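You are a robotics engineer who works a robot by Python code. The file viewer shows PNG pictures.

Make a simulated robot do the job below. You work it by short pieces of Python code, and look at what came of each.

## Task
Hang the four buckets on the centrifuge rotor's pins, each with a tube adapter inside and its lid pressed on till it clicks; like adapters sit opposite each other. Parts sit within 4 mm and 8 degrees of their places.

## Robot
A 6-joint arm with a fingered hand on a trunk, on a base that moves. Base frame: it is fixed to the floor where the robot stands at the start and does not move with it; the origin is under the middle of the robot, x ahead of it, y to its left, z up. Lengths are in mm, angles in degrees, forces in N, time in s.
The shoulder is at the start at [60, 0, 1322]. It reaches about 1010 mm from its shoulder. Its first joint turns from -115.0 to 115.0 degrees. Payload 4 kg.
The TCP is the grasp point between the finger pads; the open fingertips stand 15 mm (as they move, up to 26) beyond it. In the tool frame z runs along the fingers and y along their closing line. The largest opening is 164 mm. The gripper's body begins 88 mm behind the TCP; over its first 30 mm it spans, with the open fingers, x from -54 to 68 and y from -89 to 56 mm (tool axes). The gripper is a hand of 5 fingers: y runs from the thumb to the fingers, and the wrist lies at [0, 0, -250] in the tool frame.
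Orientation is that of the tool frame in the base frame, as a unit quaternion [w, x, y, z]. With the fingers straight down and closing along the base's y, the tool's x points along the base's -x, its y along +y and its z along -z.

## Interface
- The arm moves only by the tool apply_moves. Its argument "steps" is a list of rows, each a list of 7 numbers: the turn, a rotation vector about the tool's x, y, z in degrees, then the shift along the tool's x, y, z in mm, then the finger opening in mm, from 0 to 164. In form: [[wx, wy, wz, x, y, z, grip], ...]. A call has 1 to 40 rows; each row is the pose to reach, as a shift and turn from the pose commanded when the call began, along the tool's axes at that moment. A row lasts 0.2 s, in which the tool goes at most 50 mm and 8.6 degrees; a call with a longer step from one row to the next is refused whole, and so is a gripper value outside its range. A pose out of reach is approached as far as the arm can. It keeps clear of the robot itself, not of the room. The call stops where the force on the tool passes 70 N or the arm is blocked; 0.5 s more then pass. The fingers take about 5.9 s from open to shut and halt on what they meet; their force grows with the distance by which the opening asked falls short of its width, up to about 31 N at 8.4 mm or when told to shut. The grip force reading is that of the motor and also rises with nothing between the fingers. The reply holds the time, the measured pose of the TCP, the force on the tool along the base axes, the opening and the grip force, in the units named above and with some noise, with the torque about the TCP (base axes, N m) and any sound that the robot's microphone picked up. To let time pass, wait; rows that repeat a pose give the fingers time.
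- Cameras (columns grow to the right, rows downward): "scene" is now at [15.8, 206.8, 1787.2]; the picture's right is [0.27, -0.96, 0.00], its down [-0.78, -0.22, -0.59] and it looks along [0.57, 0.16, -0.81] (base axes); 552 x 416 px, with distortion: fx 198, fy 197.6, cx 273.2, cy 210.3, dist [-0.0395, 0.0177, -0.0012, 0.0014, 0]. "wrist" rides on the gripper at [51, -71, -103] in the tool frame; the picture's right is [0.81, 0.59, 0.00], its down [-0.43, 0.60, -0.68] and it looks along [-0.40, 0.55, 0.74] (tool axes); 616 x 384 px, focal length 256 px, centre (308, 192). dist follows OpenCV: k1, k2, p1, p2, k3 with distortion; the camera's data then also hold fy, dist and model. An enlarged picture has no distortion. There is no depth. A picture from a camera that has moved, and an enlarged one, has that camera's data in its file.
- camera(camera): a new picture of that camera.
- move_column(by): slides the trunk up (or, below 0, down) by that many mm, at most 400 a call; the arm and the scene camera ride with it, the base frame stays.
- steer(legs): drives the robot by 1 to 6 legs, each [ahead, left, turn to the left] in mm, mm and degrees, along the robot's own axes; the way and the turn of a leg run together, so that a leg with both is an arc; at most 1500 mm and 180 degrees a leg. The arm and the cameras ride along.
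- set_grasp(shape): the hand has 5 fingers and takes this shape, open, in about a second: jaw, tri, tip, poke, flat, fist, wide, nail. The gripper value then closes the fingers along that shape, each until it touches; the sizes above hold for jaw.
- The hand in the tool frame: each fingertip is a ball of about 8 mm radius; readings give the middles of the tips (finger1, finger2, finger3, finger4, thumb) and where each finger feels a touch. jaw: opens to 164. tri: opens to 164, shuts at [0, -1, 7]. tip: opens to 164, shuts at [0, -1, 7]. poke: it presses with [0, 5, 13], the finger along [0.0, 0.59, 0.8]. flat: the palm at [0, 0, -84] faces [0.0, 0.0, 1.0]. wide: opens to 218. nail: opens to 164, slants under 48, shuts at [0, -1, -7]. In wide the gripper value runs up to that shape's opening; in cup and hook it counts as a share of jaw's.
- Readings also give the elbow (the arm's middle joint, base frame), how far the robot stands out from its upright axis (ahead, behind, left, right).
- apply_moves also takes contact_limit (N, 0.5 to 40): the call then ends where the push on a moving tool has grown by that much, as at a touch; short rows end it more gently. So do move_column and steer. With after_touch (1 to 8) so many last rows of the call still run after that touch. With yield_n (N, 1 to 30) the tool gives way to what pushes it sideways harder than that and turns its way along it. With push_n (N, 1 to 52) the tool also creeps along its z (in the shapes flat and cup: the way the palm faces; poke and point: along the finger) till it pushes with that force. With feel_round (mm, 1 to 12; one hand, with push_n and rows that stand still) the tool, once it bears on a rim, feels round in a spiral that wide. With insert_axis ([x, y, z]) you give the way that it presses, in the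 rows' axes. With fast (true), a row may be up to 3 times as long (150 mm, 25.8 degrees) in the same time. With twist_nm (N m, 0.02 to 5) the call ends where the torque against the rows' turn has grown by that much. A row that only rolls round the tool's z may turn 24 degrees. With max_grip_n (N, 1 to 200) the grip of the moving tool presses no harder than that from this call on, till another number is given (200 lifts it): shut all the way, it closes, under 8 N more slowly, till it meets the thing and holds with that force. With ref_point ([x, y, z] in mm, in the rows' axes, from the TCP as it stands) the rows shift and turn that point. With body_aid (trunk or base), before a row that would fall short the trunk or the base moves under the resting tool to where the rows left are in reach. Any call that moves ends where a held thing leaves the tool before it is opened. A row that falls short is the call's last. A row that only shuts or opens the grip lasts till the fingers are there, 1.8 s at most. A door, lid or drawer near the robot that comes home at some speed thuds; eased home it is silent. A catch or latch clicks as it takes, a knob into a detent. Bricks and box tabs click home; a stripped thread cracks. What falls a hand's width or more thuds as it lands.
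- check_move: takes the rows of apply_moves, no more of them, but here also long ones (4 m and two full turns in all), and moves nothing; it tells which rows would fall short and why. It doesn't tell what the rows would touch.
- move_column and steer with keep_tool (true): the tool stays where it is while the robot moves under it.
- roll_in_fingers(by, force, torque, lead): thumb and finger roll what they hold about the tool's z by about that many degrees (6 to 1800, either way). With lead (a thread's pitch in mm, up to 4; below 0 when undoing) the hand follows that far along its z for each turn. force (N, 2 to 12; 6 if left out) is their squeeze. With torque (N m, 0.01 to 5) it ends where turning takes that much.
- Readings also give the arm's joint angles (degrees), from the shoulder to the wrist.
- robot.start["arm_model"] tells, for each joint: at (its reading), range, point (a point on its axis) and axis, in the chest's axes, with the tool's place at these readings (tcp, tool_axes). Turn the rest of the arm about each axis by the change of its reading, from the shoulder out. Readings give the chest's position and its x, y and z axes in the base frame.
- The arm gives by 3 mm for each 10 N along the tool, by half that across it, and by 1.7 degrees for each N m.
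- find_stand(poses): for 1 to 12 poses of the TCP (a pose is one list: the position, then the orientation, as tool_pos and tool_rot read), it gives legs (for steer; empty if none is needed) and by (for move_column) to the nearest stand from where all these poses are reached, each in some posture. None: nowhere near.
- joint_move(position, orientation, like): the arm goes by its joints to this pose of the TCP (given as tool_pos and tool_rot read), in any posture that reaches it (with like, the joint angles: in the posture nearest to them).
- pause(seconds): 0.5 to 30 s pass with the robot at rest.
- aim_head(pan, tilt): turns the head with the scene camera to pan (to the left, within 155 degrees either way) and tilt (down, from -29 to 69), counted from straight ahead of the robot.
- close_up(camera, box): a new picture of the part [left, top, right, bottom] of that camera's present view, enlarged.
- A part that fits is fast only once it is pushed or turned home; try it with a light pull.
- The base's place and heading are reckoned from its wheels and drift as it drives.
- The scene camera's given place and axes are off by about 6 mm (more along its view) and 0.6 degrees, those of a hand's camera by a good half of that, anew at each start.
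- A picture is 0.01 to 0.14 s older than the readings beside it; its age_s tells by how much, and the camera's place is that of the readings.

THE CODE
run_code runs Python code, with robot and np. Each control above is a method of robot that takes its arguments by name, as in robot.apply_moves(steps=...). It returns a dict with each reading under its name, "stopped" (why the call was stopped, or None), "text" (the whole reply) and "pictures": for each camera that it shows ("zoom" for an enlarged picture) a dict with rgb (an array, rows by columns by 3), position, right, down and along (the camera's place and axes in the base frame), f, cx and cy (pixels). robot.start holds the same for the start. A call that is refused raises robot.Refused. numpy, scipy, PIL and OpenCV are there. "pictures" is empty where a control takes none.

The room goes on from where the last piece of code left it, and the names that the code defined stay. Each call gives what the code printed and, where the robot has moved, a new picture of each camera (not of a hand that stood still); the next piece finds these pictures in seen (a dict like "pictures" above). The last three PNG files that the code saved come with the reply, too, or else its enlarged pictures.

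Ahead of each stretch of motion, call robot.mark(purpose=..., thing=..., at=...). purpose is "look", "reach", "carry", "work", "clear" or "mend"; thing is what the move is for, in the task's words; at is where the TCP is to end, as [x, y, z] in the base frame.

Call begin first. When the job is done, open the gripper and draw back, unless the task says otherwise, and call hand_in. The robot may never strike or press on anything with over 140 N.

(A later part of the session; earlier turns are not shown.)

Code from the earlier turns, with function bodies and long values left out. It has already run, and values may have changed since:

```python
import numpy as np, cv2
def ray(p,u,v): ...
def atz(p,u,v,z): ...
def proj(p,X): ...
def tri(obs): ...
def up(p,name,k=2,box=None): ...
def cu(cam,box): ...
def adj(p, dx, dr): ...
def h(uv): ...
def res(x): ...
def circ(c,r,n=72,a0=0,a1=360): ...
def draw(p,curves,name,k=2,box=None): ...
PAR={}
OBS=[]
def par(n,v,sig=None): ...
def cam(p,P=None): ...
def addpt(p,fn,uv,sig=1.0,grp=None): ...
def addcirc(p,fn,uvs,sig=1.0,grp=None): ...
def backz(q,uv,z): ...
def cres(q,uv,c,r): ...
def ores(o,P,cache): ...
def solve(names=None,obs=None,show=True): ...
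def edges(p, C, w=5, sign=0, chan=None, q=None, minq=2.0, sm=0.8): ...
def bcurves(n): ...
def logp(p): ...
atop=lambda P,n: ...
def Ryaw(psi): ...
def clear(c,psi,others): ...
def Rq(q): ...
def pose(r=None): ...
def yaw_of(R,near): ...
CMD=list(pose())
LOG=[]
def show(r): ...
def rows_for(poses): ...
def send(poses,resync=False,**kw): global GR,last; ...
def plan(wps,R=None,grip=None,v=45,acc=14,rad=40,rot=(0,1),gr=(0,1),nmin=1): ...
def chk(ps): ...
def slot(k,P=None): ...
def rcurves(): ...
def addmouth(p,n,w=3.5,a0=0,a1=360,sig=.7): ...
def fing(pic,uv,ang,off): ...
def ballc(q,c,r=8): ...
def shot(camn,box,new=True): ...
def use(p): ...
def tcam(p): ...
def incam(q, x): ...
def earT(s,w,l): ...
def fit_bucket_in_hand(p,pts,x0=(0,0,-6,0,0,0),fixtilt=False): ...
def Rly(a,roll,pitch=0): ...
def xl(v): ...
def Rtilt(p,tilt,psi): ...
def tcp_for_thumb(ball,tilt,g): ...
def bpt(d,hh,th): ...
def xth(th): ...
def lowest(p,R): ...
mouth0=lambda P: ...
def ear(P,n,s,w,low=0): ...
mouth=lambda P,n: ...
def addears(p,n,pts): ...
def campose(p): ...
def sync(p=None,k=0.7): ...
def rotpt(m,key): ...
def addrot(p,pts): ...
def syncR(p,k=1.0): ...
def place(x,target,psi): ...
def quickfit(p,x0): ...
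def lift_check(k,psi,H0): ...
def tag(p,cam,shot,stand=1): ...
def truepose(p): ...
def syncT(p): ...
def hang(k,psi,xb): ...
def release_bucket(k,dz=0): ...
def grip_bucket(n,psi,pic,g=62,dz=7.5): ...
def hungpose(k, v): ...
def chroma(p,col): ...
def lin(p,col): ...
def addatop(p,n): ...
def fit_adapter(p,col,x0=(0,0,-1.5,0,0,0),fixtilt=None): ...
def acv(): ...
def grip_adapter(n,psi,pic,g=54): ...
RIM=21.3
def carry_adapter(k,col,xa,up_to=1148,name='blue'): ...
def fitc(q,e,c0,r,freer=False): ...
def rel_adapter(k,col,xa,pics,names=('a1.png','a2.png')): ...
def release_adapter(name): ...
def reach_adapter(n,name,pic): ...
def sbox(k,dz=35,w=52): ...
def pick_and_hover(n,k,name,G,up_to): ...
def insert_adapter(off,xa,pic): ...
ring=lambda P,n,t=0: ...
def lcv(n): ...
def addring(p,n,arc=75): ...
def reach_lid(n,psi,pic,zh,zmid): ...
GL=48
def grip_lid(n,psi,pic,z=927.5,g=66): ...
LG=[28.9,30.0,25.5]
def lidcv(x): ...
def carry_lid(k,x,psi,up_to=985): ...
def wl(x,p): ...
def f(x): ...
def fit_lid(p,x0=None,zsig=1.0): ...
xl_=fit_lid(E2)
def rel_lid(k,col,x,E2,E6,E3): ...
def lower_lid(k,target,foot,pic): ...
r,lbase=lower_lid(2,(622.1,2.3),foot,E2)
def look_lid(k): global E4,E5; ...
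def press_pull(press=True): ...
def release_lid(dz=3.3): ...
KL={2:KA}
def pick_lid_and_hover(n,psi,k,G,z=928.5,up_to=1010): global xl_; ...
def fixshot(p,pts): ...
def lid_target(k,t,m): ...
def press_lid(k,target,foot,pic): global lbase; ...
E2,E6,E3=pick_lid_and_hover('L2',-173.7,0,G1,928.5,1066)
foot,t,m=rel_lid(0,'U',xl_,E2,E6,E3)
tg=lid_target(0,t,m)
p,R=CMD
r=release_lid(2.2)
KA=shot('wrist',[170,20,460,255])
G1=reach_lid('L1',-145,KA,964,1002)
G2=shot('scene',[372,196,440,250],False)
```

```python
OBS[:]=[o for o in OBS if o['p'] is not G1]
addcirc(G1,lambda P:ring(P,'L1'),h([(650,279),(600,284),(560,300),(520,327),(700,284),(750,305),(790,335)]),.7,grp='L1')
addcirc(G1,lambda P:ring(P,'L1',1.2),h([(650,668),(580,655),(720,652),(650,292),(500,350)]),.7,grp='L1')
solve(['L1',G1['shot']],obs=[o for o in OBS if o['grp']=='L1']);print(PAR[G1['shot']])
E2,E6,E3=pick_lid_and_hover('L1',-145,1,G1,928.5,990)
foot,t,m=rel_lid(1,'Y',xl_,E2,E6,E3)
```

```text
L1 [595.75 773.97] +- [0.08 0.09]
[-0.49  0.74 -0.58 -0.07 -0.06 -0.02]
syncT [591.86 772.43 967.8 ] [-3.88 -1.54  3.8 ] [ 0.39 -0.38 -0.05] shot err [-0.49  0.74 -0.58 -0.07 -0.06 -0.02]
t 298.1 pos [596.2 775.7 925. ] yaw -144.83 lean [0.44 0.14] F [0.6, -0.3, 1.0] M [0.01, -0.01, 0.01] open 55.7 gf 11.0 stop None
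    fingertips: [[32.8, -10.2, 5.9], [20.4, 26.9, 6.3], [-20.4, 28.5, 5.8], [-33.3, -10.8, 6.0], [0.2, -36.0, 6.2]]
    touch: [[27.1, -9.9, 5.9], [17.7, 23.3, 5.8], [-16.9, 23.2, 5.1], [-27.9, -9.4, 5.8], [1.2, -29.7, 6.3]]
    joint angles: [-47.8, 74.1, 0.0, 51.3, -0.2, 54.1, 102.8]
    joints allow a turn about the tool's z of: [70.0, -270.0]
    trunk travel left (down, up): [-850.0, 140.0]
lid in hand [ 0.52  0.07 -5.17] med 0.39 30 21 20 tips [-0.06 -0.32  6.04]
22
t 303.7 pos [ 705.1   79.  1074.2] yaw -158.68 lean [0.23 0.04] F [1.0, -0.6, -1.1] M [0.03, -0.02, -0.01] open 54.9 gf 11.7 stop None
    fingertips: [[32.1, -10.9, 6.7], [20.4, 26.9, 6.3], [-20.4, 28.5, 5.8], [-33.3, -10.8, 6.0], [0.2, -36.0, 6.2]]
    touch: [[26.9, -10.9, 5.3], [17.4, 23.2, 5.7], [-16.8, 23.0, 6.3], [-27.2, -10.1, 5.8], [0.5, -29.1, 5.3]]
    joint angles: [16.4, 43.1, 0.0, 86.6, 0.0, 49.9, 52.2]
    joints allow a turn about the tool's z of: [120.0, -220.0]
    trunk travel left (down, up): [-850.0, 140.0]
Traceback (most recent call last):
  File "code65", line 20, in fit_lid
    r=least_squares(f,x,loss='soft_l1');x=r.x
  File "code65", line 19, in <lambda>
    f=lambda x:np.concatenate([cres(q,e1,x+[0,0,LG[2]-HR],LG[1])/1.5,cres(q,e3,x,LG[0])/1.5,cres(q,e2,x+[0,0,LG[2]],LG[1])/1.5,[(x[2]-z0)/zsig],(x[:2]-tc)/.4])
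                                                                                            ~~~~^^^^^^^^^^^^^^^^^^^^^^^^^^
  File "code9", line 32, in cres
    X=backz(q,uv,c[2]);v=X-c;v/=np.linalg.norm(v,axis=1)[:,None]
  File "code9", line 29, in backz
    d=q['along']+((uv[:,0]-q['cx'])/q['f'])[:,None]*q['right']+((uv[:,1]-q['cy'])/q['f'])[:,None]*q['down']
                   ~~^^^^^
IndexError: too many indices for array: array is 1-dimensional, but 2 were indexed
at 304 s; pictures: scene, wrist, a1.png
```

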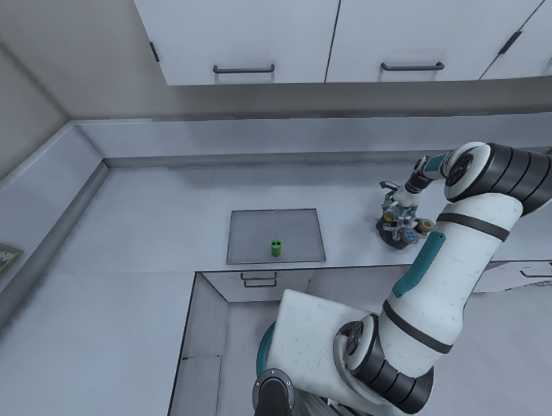

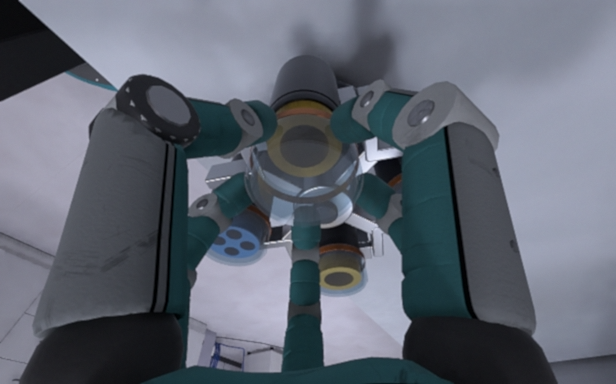

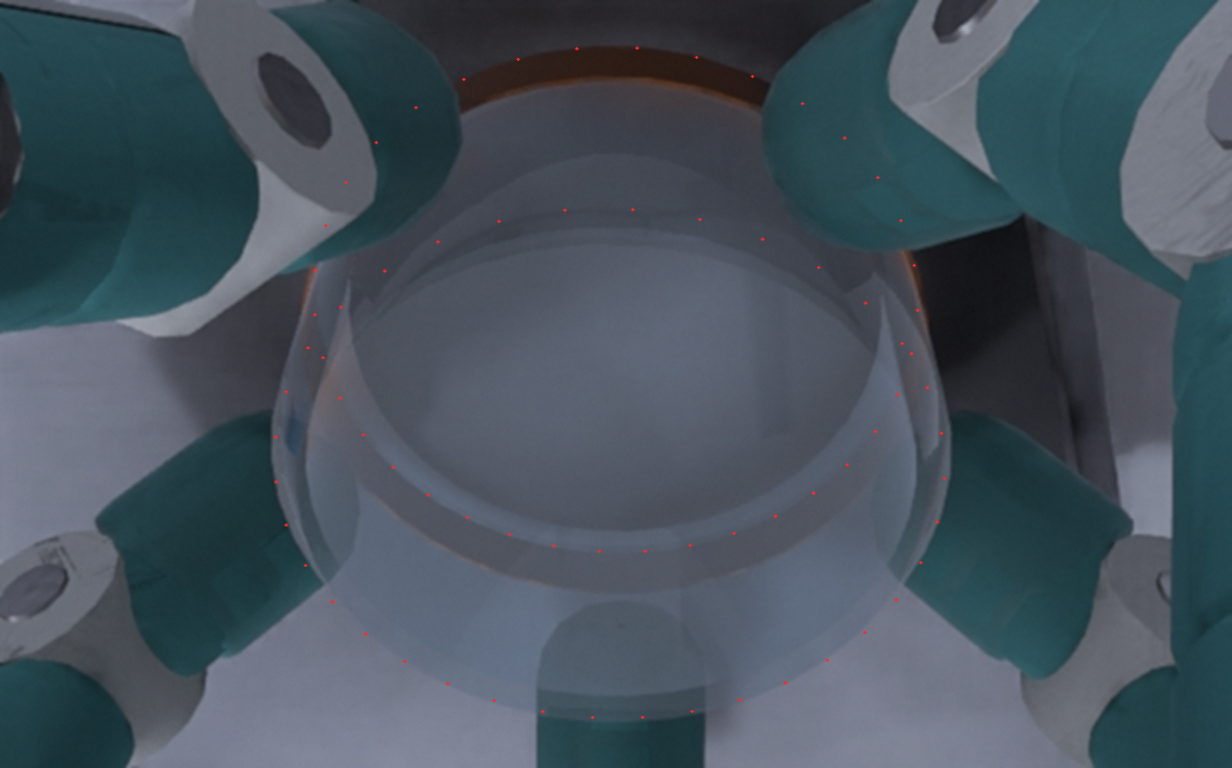

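```python
_edges=edges
def edges(*a,**k): return _edges(*a,**k).reshape(-1,2)
E2=shot('wrist',[205,100,405,235]);E6=shot('wrist',[170,40,460,275],False);E3=shot('scene',sbox(1),False)
xl_=fit_lid(E2,xl_)
foot,t,m=rel_lid(1,'Y',xl_,E2,E6,E3)
```

```text
lid in hand [ 0.03  0.63 -4.38] med 0.67 28 30 0 tips [-0.2  -0.46  6.2 ]
lid foot [ 706.25   78.73 1053.07] pin line [ 703.8    77.61 1026.96] earlier bucket [704.13  76.81]
wrist: adapter top [ 705.71   78.32 1040.96] 0.26 40 radius 22.6
scene: adapter at rim [ 704.41   78.97 1026.96] 0.1 40
at 304 s; pictures: a3.png, a2.png, a1.png
```

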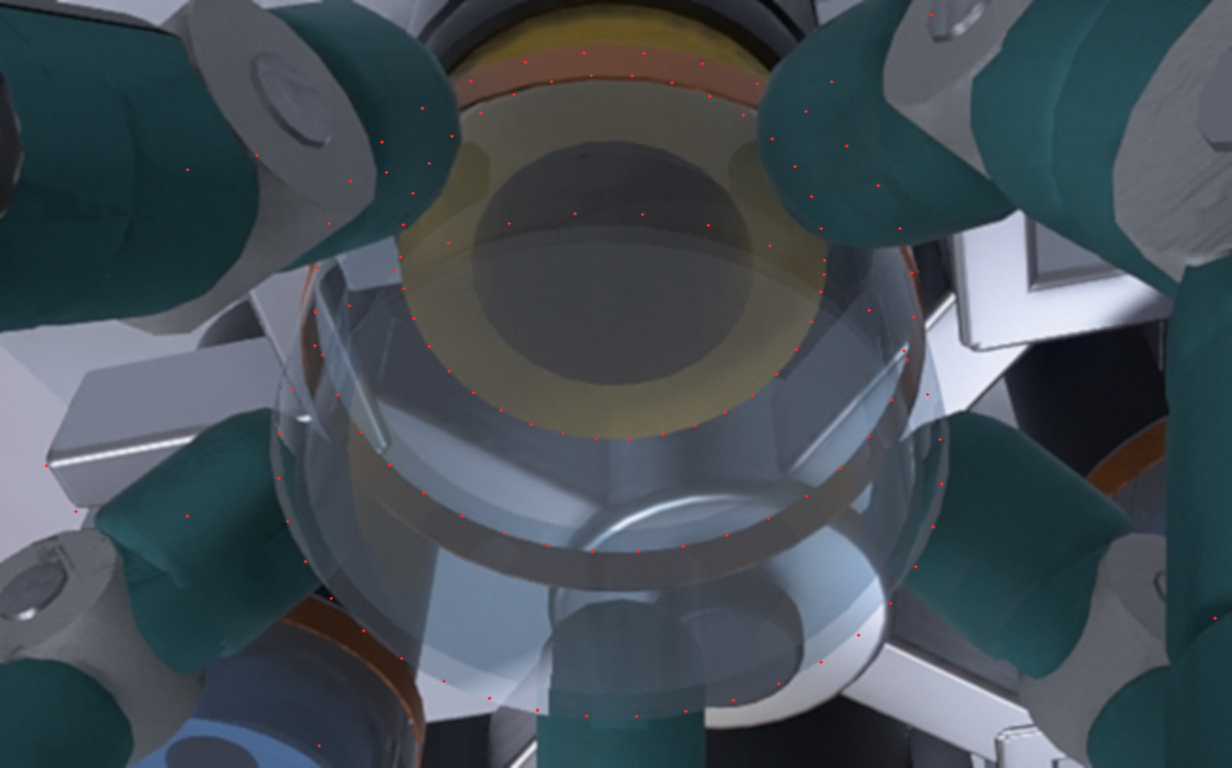

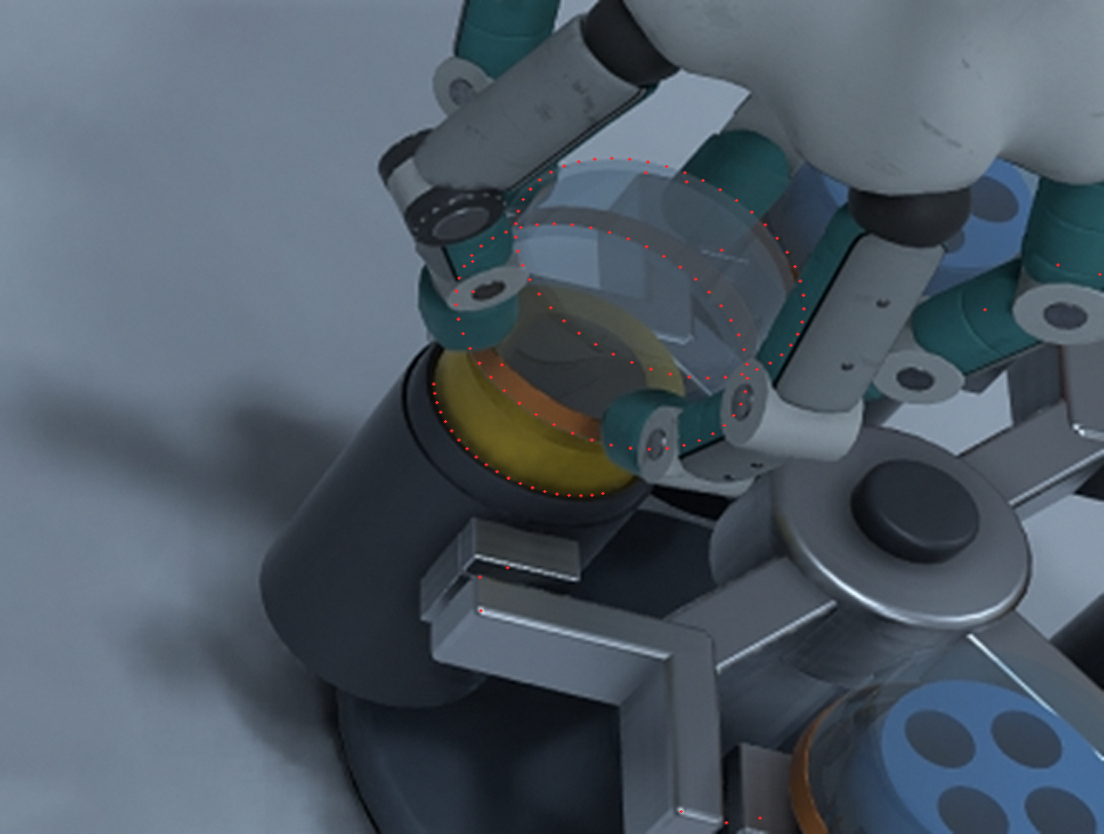

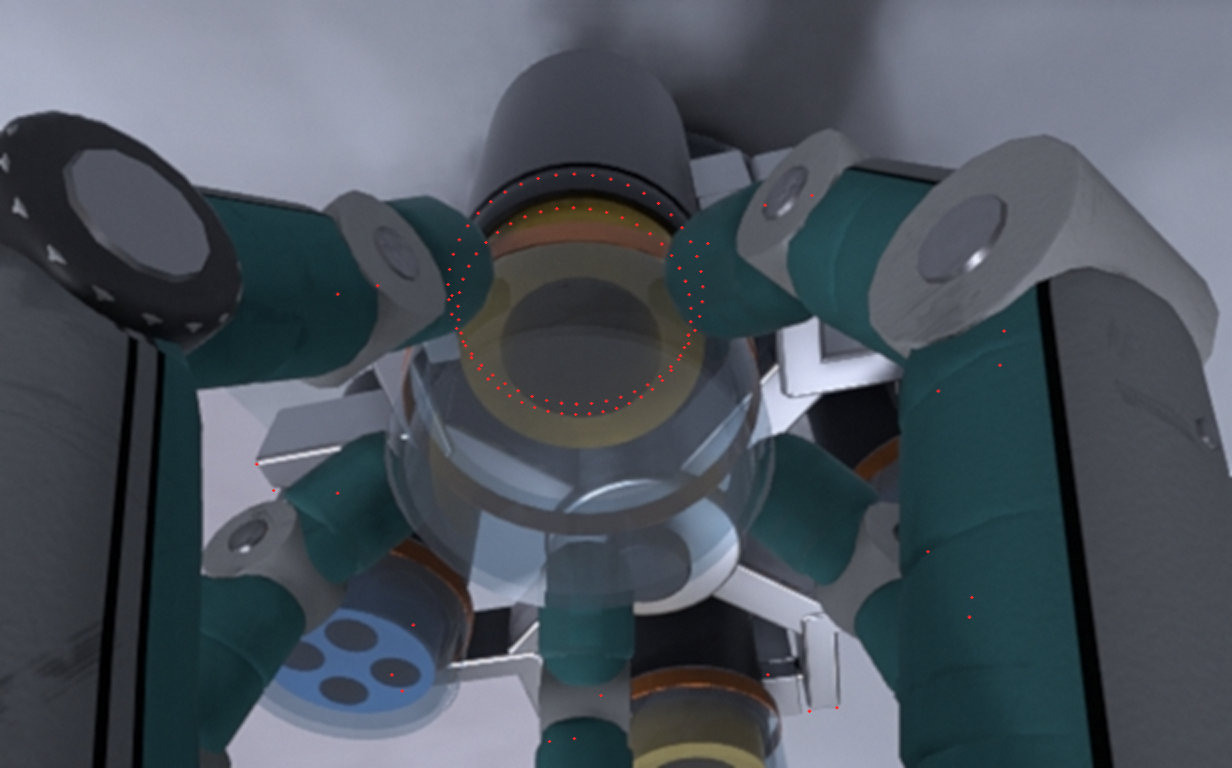

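```python
print(CMD[0], foot, t, m, GL)
print(lid_target(1,t,m))
```

```text
[ 703.8    77.61 1074.97] [ 706.25   78.73 1053.07] [ 705.71   78.32 1040.96] [ 704.41   78.97 1026.96] 48
[705.34  78.3 ]
at 304 s; pictures: none, as the robot has not moved
```

```python
tg=lid_target(1,t,m);ft=foot+[.2,.45,.5]
syncT(E2);p,R=CMD;lbase=p+np.array([tg[0],tg[1],slot(1)[2]+RIM])-ft;g=ft[2]-slot(1)[2]-RIM
print(lbase,g)
robot.mark(purpose='work',thing='lid',at=[lbase[0],lbase[1],lbase[2]-7])
r=send([(lbase+[0,0,d],R,GL) for d in (g-5,4,1,-1,-3,-5,-6.5,-8,-9,-10,-11,-12,-13,-14)],contact_limit=17)
print('lid foot over rim',r['tool_pos'][2]-lbase[2]);print(r['text'])
look_lid(1)
```

```text
syncT [ 705.88   79.35 1073.86] [ 2.08  1.74 -1.1 ] [-0.22  0.25 -0.33] shot err None
[ 704.77   78.47 1047.26] 26.60860486915426
t 307.1 pos [ 705.3   78.8 1039.3] yaw -158.80 lean [ 0.31 -0.41] F [-0.8, -1.8, 14.8] M [-0.09, 0.11, -0.01] open 55.9 gf 10.7 stop None
    fingertips: [[32.1, -10.9, 6.7], [20.4, 26.9, 6.3], [-20.4, 28.5, 5.8], [-33.3, -10.8, 6.0], [0.2, -36.0, 6.2]]
    touch: [[27.6, -9.8, 6.0], [16.9, 22.8, 5.5], [-17.2, 22.9, 5.5], [-27.6, -10.5, 5.8], [0.6, -28.8, 6.1]]
    joint angles: [16.4, 46.6, 0.0, 86.1, -0.1, 46.8, 52.3]
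    joints allow a turn about the tool's z of: [120.0, -220.0]
    trunk travel left (down, up): [-850.0, 140.0]
    heard: snap
lid foot over rim -7.955564411090336
clock: 307.1
tool_pos: [705.3, 78.8, 1039.3]
tool_rot: [0.004, 0.983, 0.184, 0.002]
wrist_force: [-0.8, -1.8, 14.8]
moment: [-0.09, 0.11, -0.01]
opening: 55.9
grip_force: 10.7
shape: jaw
fingertips: [[32.1, -10.9, 6.7], [20.4, 26.9, 6.3], [-20.4, 28.5, 5.8], [-33.3, -10.8, 6.0], [0.2, -36.0, 6.2]]
touch: [[27.6, -9.8, 6.0], [16.9, 22.8, 5.5], [-17.2, 22.9, 5.5], [-27.6, -10.5, 5.8], [0.6, -28.8, 6.1]]
joint angles: [16.4, 46.6, 0.0, 86.1, -0.1, 46.8, 52.3]
elbow: [393.5, 170.4, 1537.6]
joints allow a turn about the tool's z of: [120.0, -220.0]
trunk travel left (down, up): [-850.0, 140.0]
robot x, y, heading: [62.2, 251.7, -0.1]
stands out: [712.0, 334.0, 319.0, 319.0]
chest position: [62.3, 250.4, 1322.1]
chest axes: [[1.0, -0.0012, -0.0007], [0.0012, 1.0, -0.0004], [0.0007, 0.0004, 1.0]]
head pan, tilt: [15.5, 53.8]
heard: snap
at 307 s; pictures: scene, wrist, a1.png, a2.png
```

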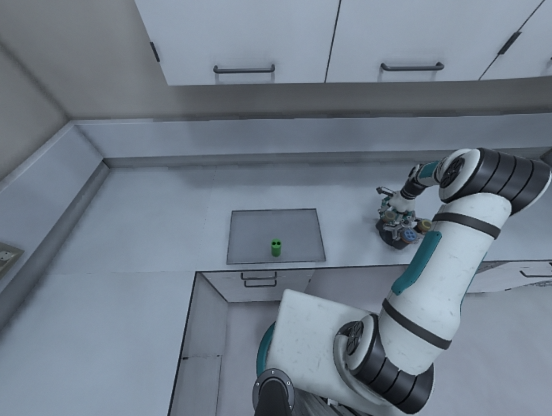

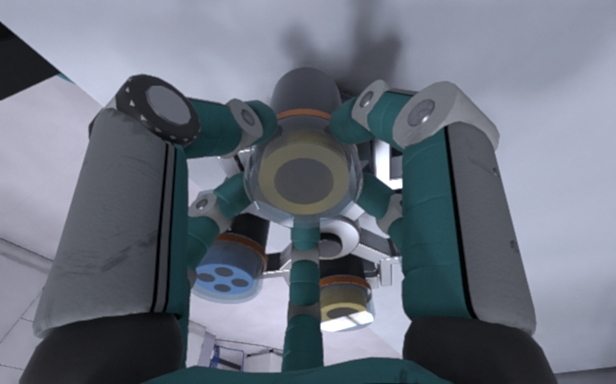

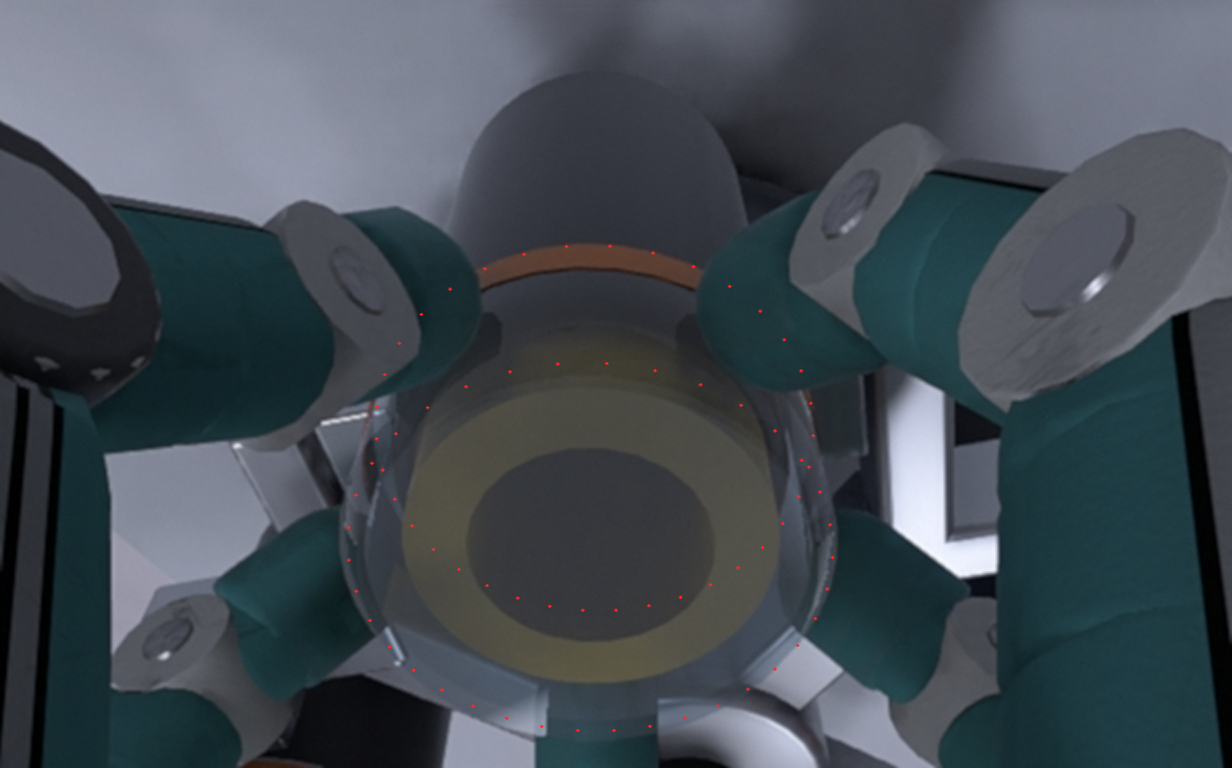

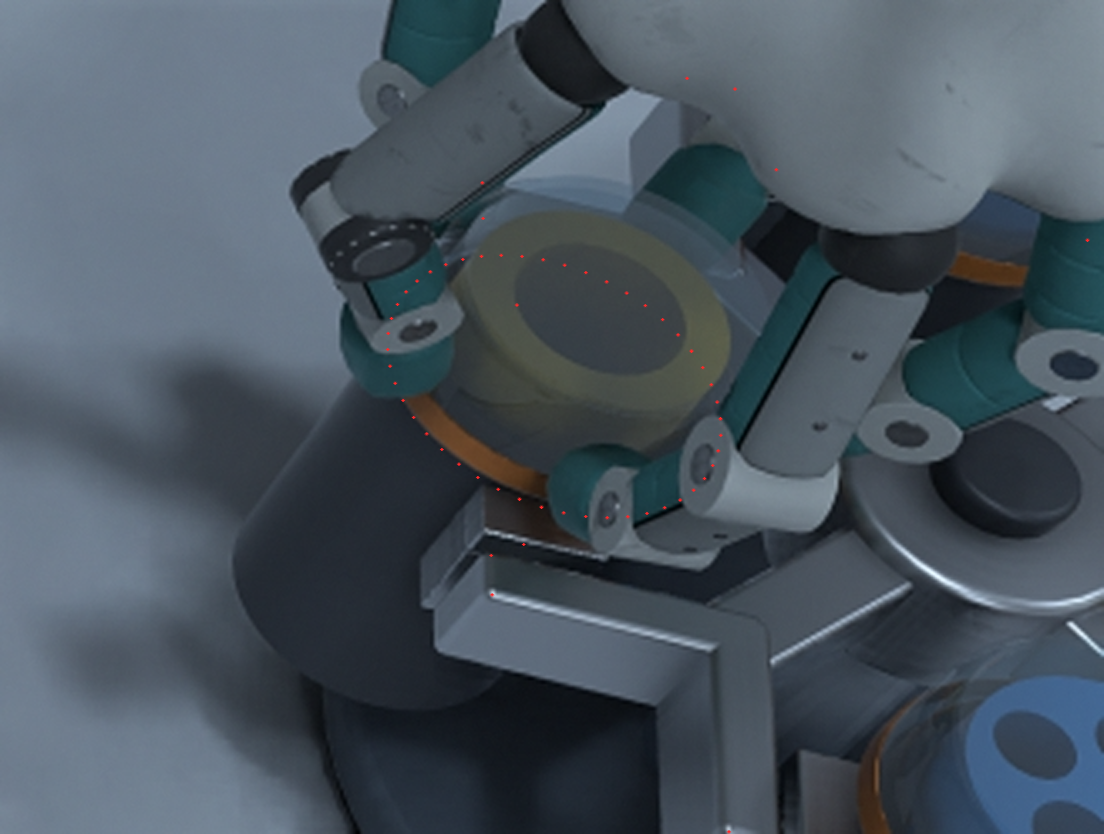

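```python
p2,R=CMD
robot.mark(purpose='work',thing='lid',at=[p2[0],p2[1],lbase[2]-3.5])
r=send([(np.array([p2[0],p2[1],lbase[2]-d]),R,GL) for d in (7,3.5,3.5,3.5)]);print('foot',r['tool_pos'][2]-lbase[2]);print(r['text'])
look_lid(1)
```

```text
t 308.0 pos [ 704.8   77.3 1042.5] yaw -158.68 lean [ 0.13 -0.09] F [0.8, -0.3, -2.7] M [0.0, -0.03, 0.03] open 55.2 gf 10.7 stop None
    mean force: [0.24, -0.29, -2.82]
    fingertips: [[32.1, -10.9, 6.7], [20.4, 26.9, 6.3], [-20.4, 28.5, 5.8], [-33.3, -10.8, 6.0], [0.2, -36.0, 6.2]]
    touch: [[27.1, -10.3, 5.7], [17.2, 22.7, 5.9], [-16.8, 22.6, 6.3], [-28.4, -9.7, 5.8], [0.9, -29.3, 6.0]]
    joint angles: [16.5, 46.0, 0.0, 86.6, 0.0, 47.0, 52.1]
    joints allow a turn about the tool's z of: [120.0, -220.0]
    trunk travel left (down, up): [-850.0, 140.0]
foot -4.75556441109029
clock: 308.0
tool_pos: [704.8, 77.3, 1042.5]
tool_rot: [0.001, 0.983, 0.185, 0.001]
wrist_force: [0.8, -0.3, -2.7]
mean force: [0.24, -0.29, -2.82]
moment: [0.0, -0.03, 0.03]
opening: 55.2
grip_force: 10.7
shape: jaw
fingertips: [[32.1, -10.9, 6.7], [20.4, 26.9, 6.3], [-20.4, 28.5, 5.8], [-33.3, -10.8, 6.0], [0.2, -36.0, 6.2]]
touch: [[27.1, -10.3, 5.7], [17.2, 22.7, 5.9], [-16.8, 22.6, 6.3], [-28.4, -9.7, 5.8], [0.9, -29.3, 6.0]]
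joint angles: [16.5, 46.0, 0.0, 86.6, 0.0, 47.0, 52.1]
elbow: [387.9, 170.9, 1536.7]
joints allow a turn about the tool's z of: [120.0, -220.0]
trunk travel left (down, up): [-850.0, 140.0]
robot x, y, heading: [62.3, 251.7, -0.1]
stands out: [711.0, 334.0, 319.0, 319.0]
chest position: [64.2, 250.6, 1323.0]
chest axes: [[1.0, -0.0011, -0.0021], [0.0011, 1.0, -0.0001], [0.0021, 0.0001, 1.0]]
head pan, tilt: [15.5, 53.8]
at 308 s; pictures: scene, wrist, a1.png, a2.png
```

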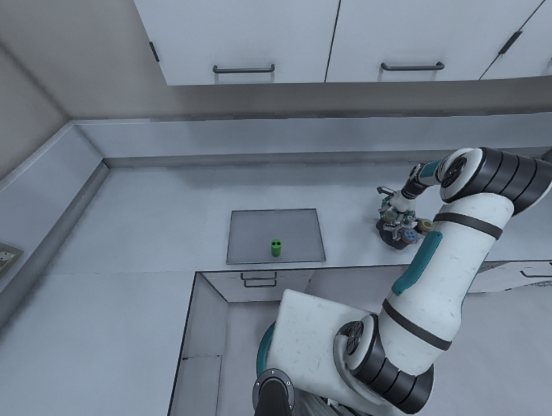

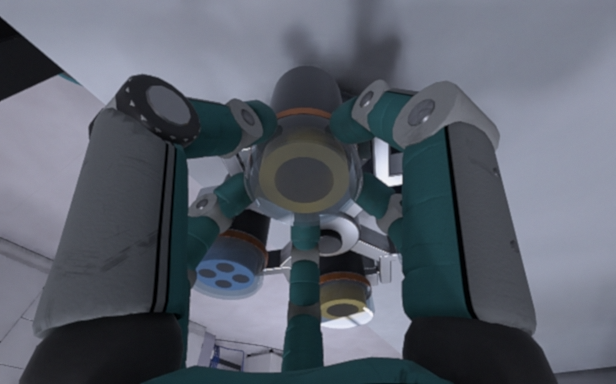

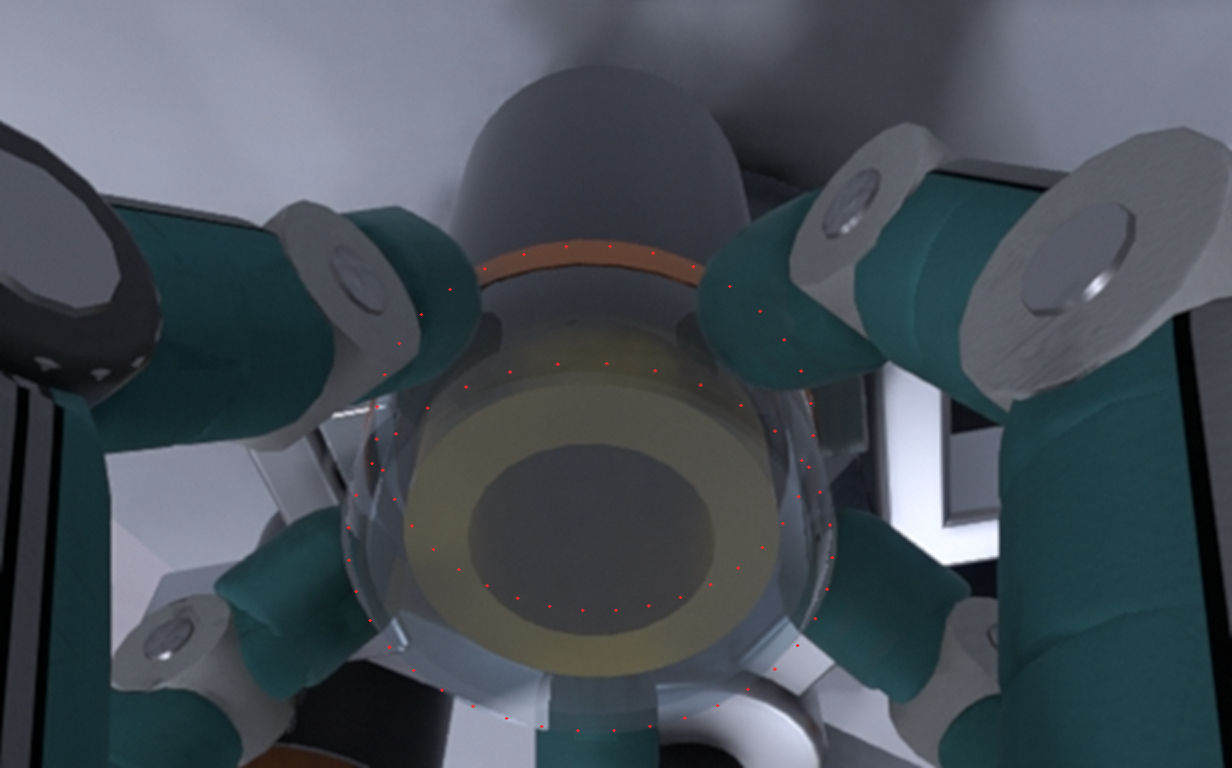

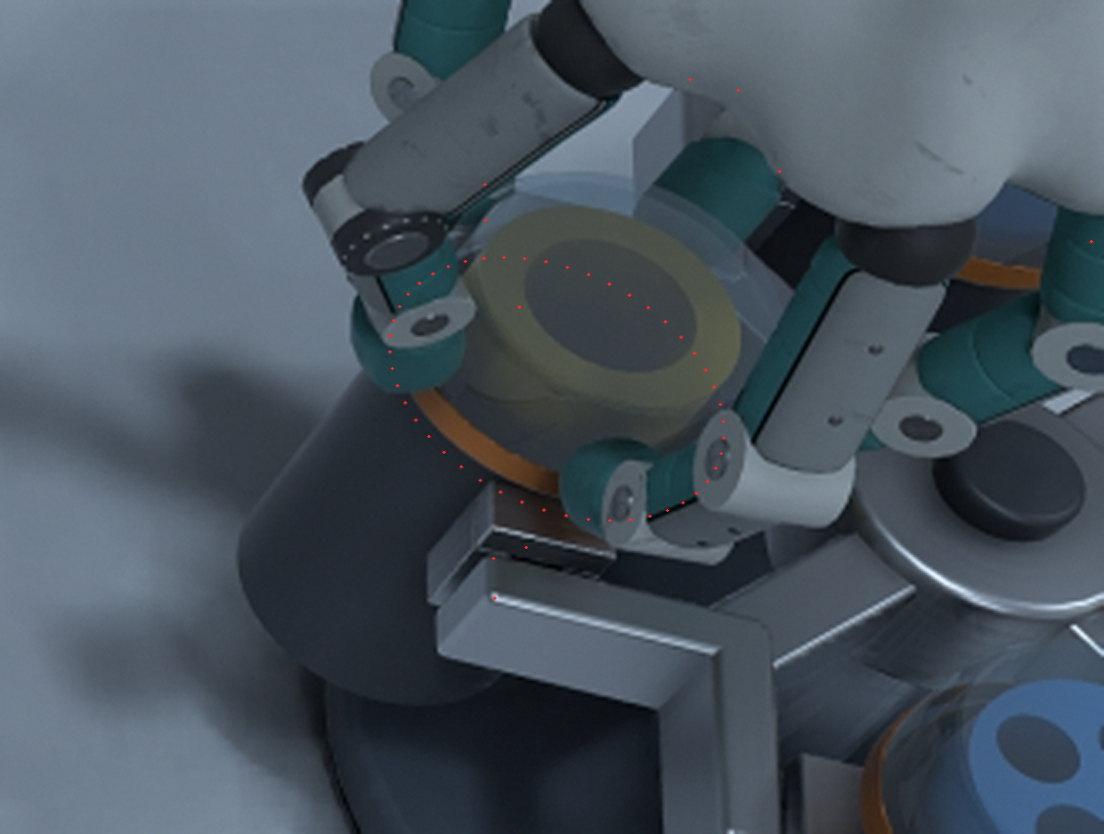

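```python
P_=np.array([r_['tool_pos'] for r_ in LOG]);print(P_[P_[:,2]>1130]);print(robot.start['tool_pos'])
s=robot.camera(camera='scene')['pictures']['scene'];print({k:v for k,v in s.items() if k!='rgb'})
import cv2
K=np.array([[s['f'],0,s['cx']],[0,s.get('fy',s['f']),s['cy']],[0,0,1]])
for px in [(168,85),(326,82),(480,80),(326,158),(326,119)]:
    u=cv2.undistortPoints(np.array([[px]],float),K,np.array(s['dist']))[0,0]
    d=np.array(s['along'])+u[0]*np.array(s['right'])+u[1]*np.array(s['down']);o=np.array(s['position'])
    print(px,[np.round(o+d*(z-o[2])/d[2]) for z in (900,1400,1500,1550,1600)])
```

```text
[[ 684.2  194.9 1145.4]
 [ 624.     2.3 1130.3]
 [ 696.7  -79.4 1131.5]]
[491.8, -125.3, 1202.9]
{'position': array([  79. ,  456.9, 1787.1]), 'right': array([ 0.27, -0.96, -0.  ]), 'down': array([-0.78, -0.21, -0.59]), 'along': array([ 0.57,  0.16, -0.81]), 'f': 198.0, 'cx': 273.2, 'cy': 210.3, 'fy': 197.6, 'dist': array([-0.04,  0.02, -0.  ,  0.  ,  0.  ]), 'model': 'radial', 'age_s': 0.053}
(168, 85) [array([1996., 2151.,  900.]), array([ 915., 1196., 1400.]), array([ 699., 1005., 1500.]), array([ 591.,  910., 1550.]), array([ 483.,  814., 1600.])]
(326, 82) [array([2499.,  537.,  900.]), array([1135.,  492., 1400.]), array([ 862.,  483., 1500.]), array([ 726.,  478., 1550.]), array([ 589.,  474., 1600.])]
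(480, 80) [array([ 2991., -1074.,   900.]), array([1350., -211., 1400.]), array([1022.,  -38., 1500.]), array([ 857.,   48., 1550.]), array([ 693.,  134., 1600.])]
(326, 158) [array([1228.,  397.,  900.]), array([ 580.,  431., 1400.]), array([ 451.,  438., 1500.]), array([ 386.,  441., 1550.]), array([ 321.,  444., 1600.])]
(326, 119) [array([1740.,  454.,  900.]), array([ 804.,  455., 1400.]), array([ 616.,  456., 1500.]), array([ 523.,  456., 1550.]), array([ 429.,  456., 1600.])]
at 308 s; pictures: none, as the robot has not moved
```

```python
p,R=CMD;p=p-[0,0,2.6];end=np.array([680,15,1200.])
ps=[(p,R,GL),(p+[0,0,.1],R,58),(p+[0,0,.3],R,63),(p+[0,0,1],R,68),(p+[0,0,7],R,72),(p+[0,0,20],R,73),(p+[0,0,42],R,76)]
q0=p+[0,0,42];c=p+[0,0,105]
for u,gv in zip((.24,.48,.70,.87,.96,1),(81,86,91,96,100,103)):
    ps.append(((1-u)**2*q0+2*u*(1-u)*c+u*u*end,R,gv))
print([round(np.linalg.norm(b[0]-a[0])) for a,b in zip(ps,ps[1:])])
chk(ps)
robot.mark(purpose='clear',thing='lid',at=list(end))
r=send(ps);print(r['text'])
G=shot('scene',[372,196,440,250])
draw(cam(G),rcurves()+[circ(slot(k)+[0,0,RIM-6],LG[1],36) for k in range(4)],'a1.png')
G2=shot('wrist',[150,0,470,240],False)
draw(cam(G2),rcurves()+[circ(slot(k)+[0,0,RIM-6],LG[1],36) for k in range(4)],'a2.png')
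```

```text
[0, 0, 1, 6, 13, 22, 30, 31, 31, 26, 15, 7]
every row is in reach
fingertips at the last pose, as now bent (base frame): [[705.0, 36.0, 1194.0], [707.0, -4.0, 1194.0], [670.0, -19.0, 1194.0], [644.0, 13.0, 1193.0], [666.0, 47.0, 1194.0]]
t 311.7 pos [ 679.    15.  1198.3] yaw -158.80 lean [ 0.25 -0.07] F [0.4, 0.2, -0.5] M [0.03, 0.04, 0.0] open 102.1 gf 0.0 stop None
    fingertips: [[56.0, -18.9, 5.6], [34.3, 47.8, 5.7], [-35.2, 48.5, 6.2], [-55.8, -17.8, 7.3], [-0.2, -58.5, 6.3]]
    joint angles: [23.0, 32.7, 0.0, 84.1, 0.1, 62.7, 45.6]
    joints allow a turn about the tool's z of: [120.0, -210.0]
    trunk travel left (down, up): [-850.0, 140.0]
clock: 311.7
tool_pos: [679.0, 15.0, 1198.3]
tool_rot: [0.001, 0.983, 0.184, 0.002]
wrist_force: [0.4, 0.2, -0.5]
moment: [0.03, 0.04, 0.0]
opening: 102.1
grip_force: 0.0
shape: jaw
fingertips: [[56.0, -18.9, 5.6], [34.3, 47.8, 5.7], [-35.2, 48.5, 6.2], [-55.8, -17.8, 7.3], [-0.2, -58.5, 6.3]]
joint angles: [23.0, 32.7, 0.0, 84.1, 0.1, 62.7, 45.6]
elbow: [328.2, 165.6, 1599.0]
joints allow a turn about the tool's z of: [120.0, -210.0]
trunk travel left (down, up): [-850.0, 140.0]
robot x, y, heading: [62.2, 251.7, -0.1]
stands out: [696.0, 334.0, 319.0, 322.0]
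chest position: [62.8, 251.3, 1321.9]
chest axes: [[1.0, -0.0012, -0.0017], [0.0012, 1.0, 0.0], [0.0017, 0.0, 1.0]]
head pan, tilt: [15.5, 53.8]
at 312 s; pictures: scene, wrist, a1.png, a2.png
```

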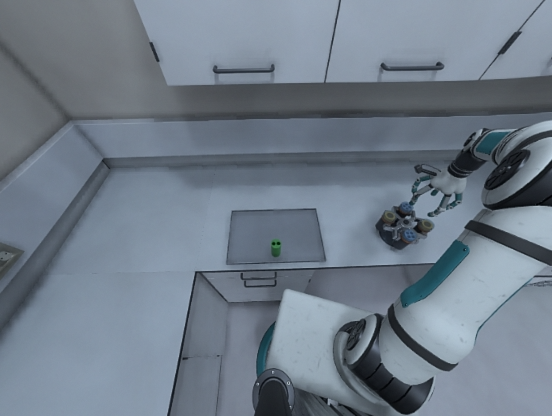

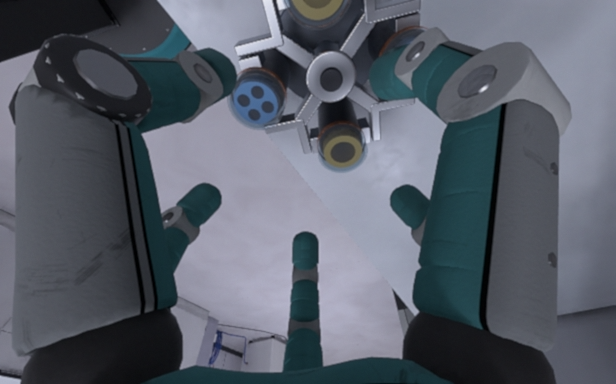

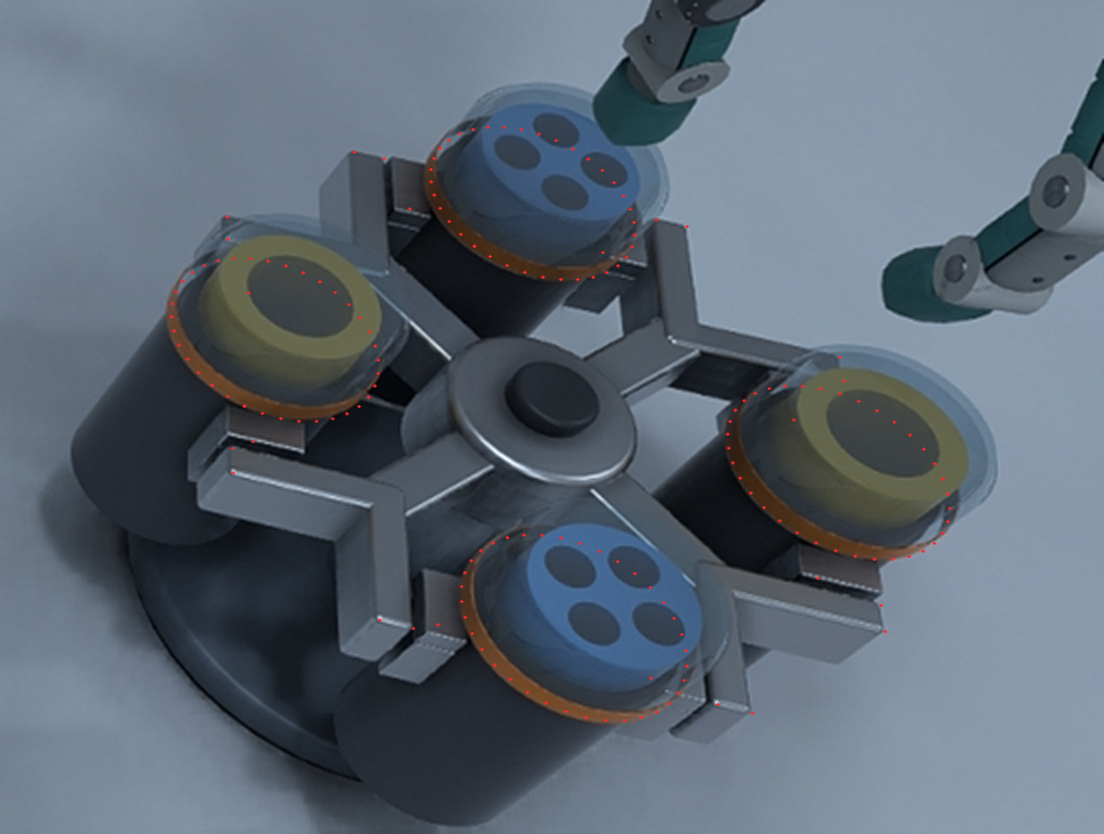

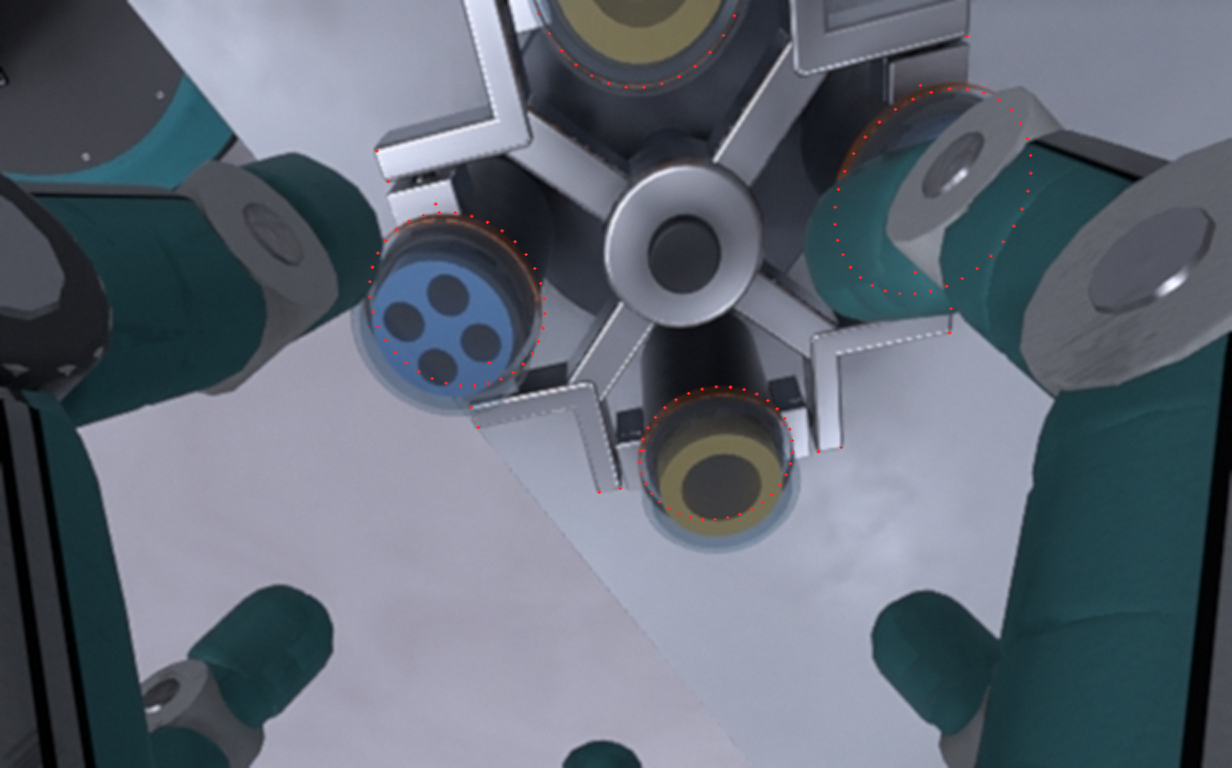

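```python
G=shot('scene',[372,196,440,250])
draw(cam(G),[circ(slot(k)+[0,0,RIM-6+LG[2]],LG[0],36) for k in range(4)]+[circ(slot(k)+[0,0,RIM-6],LG[1],36) for k in range(4)],'a1.png')
G3=shot('scene',[215,190,340,284],False)
draw(cam(G3),[circ(np.array([451.7,547.9,905.]),23,24)],'a2.png')
```

```text
at 312 s; pictures: a1.png, a2.png
```

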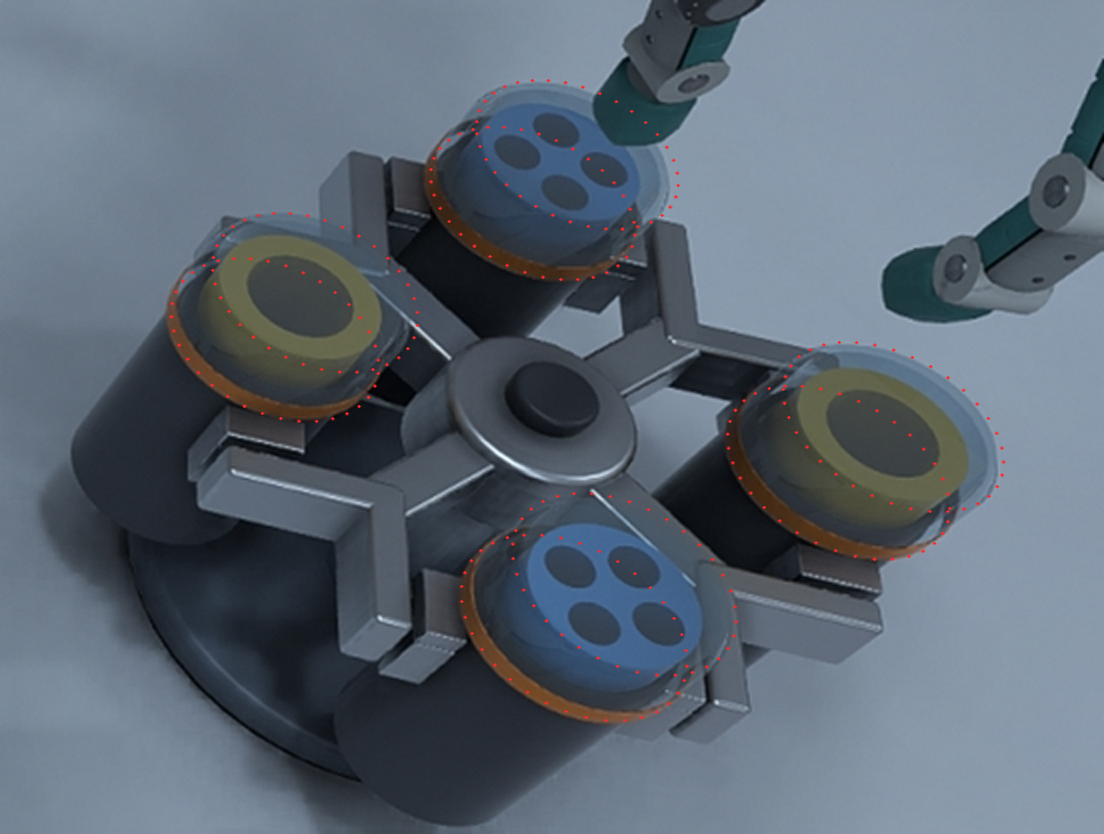

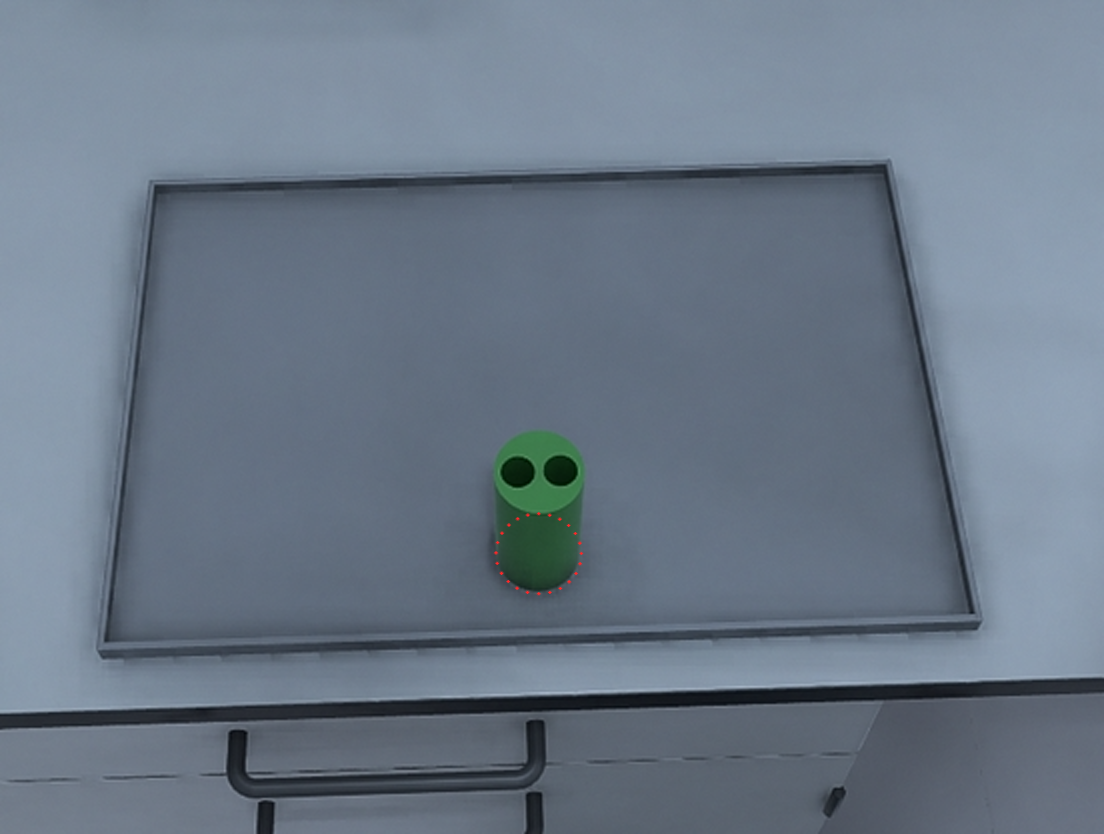

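Request:
hand_in()

```text
Handed in.
```

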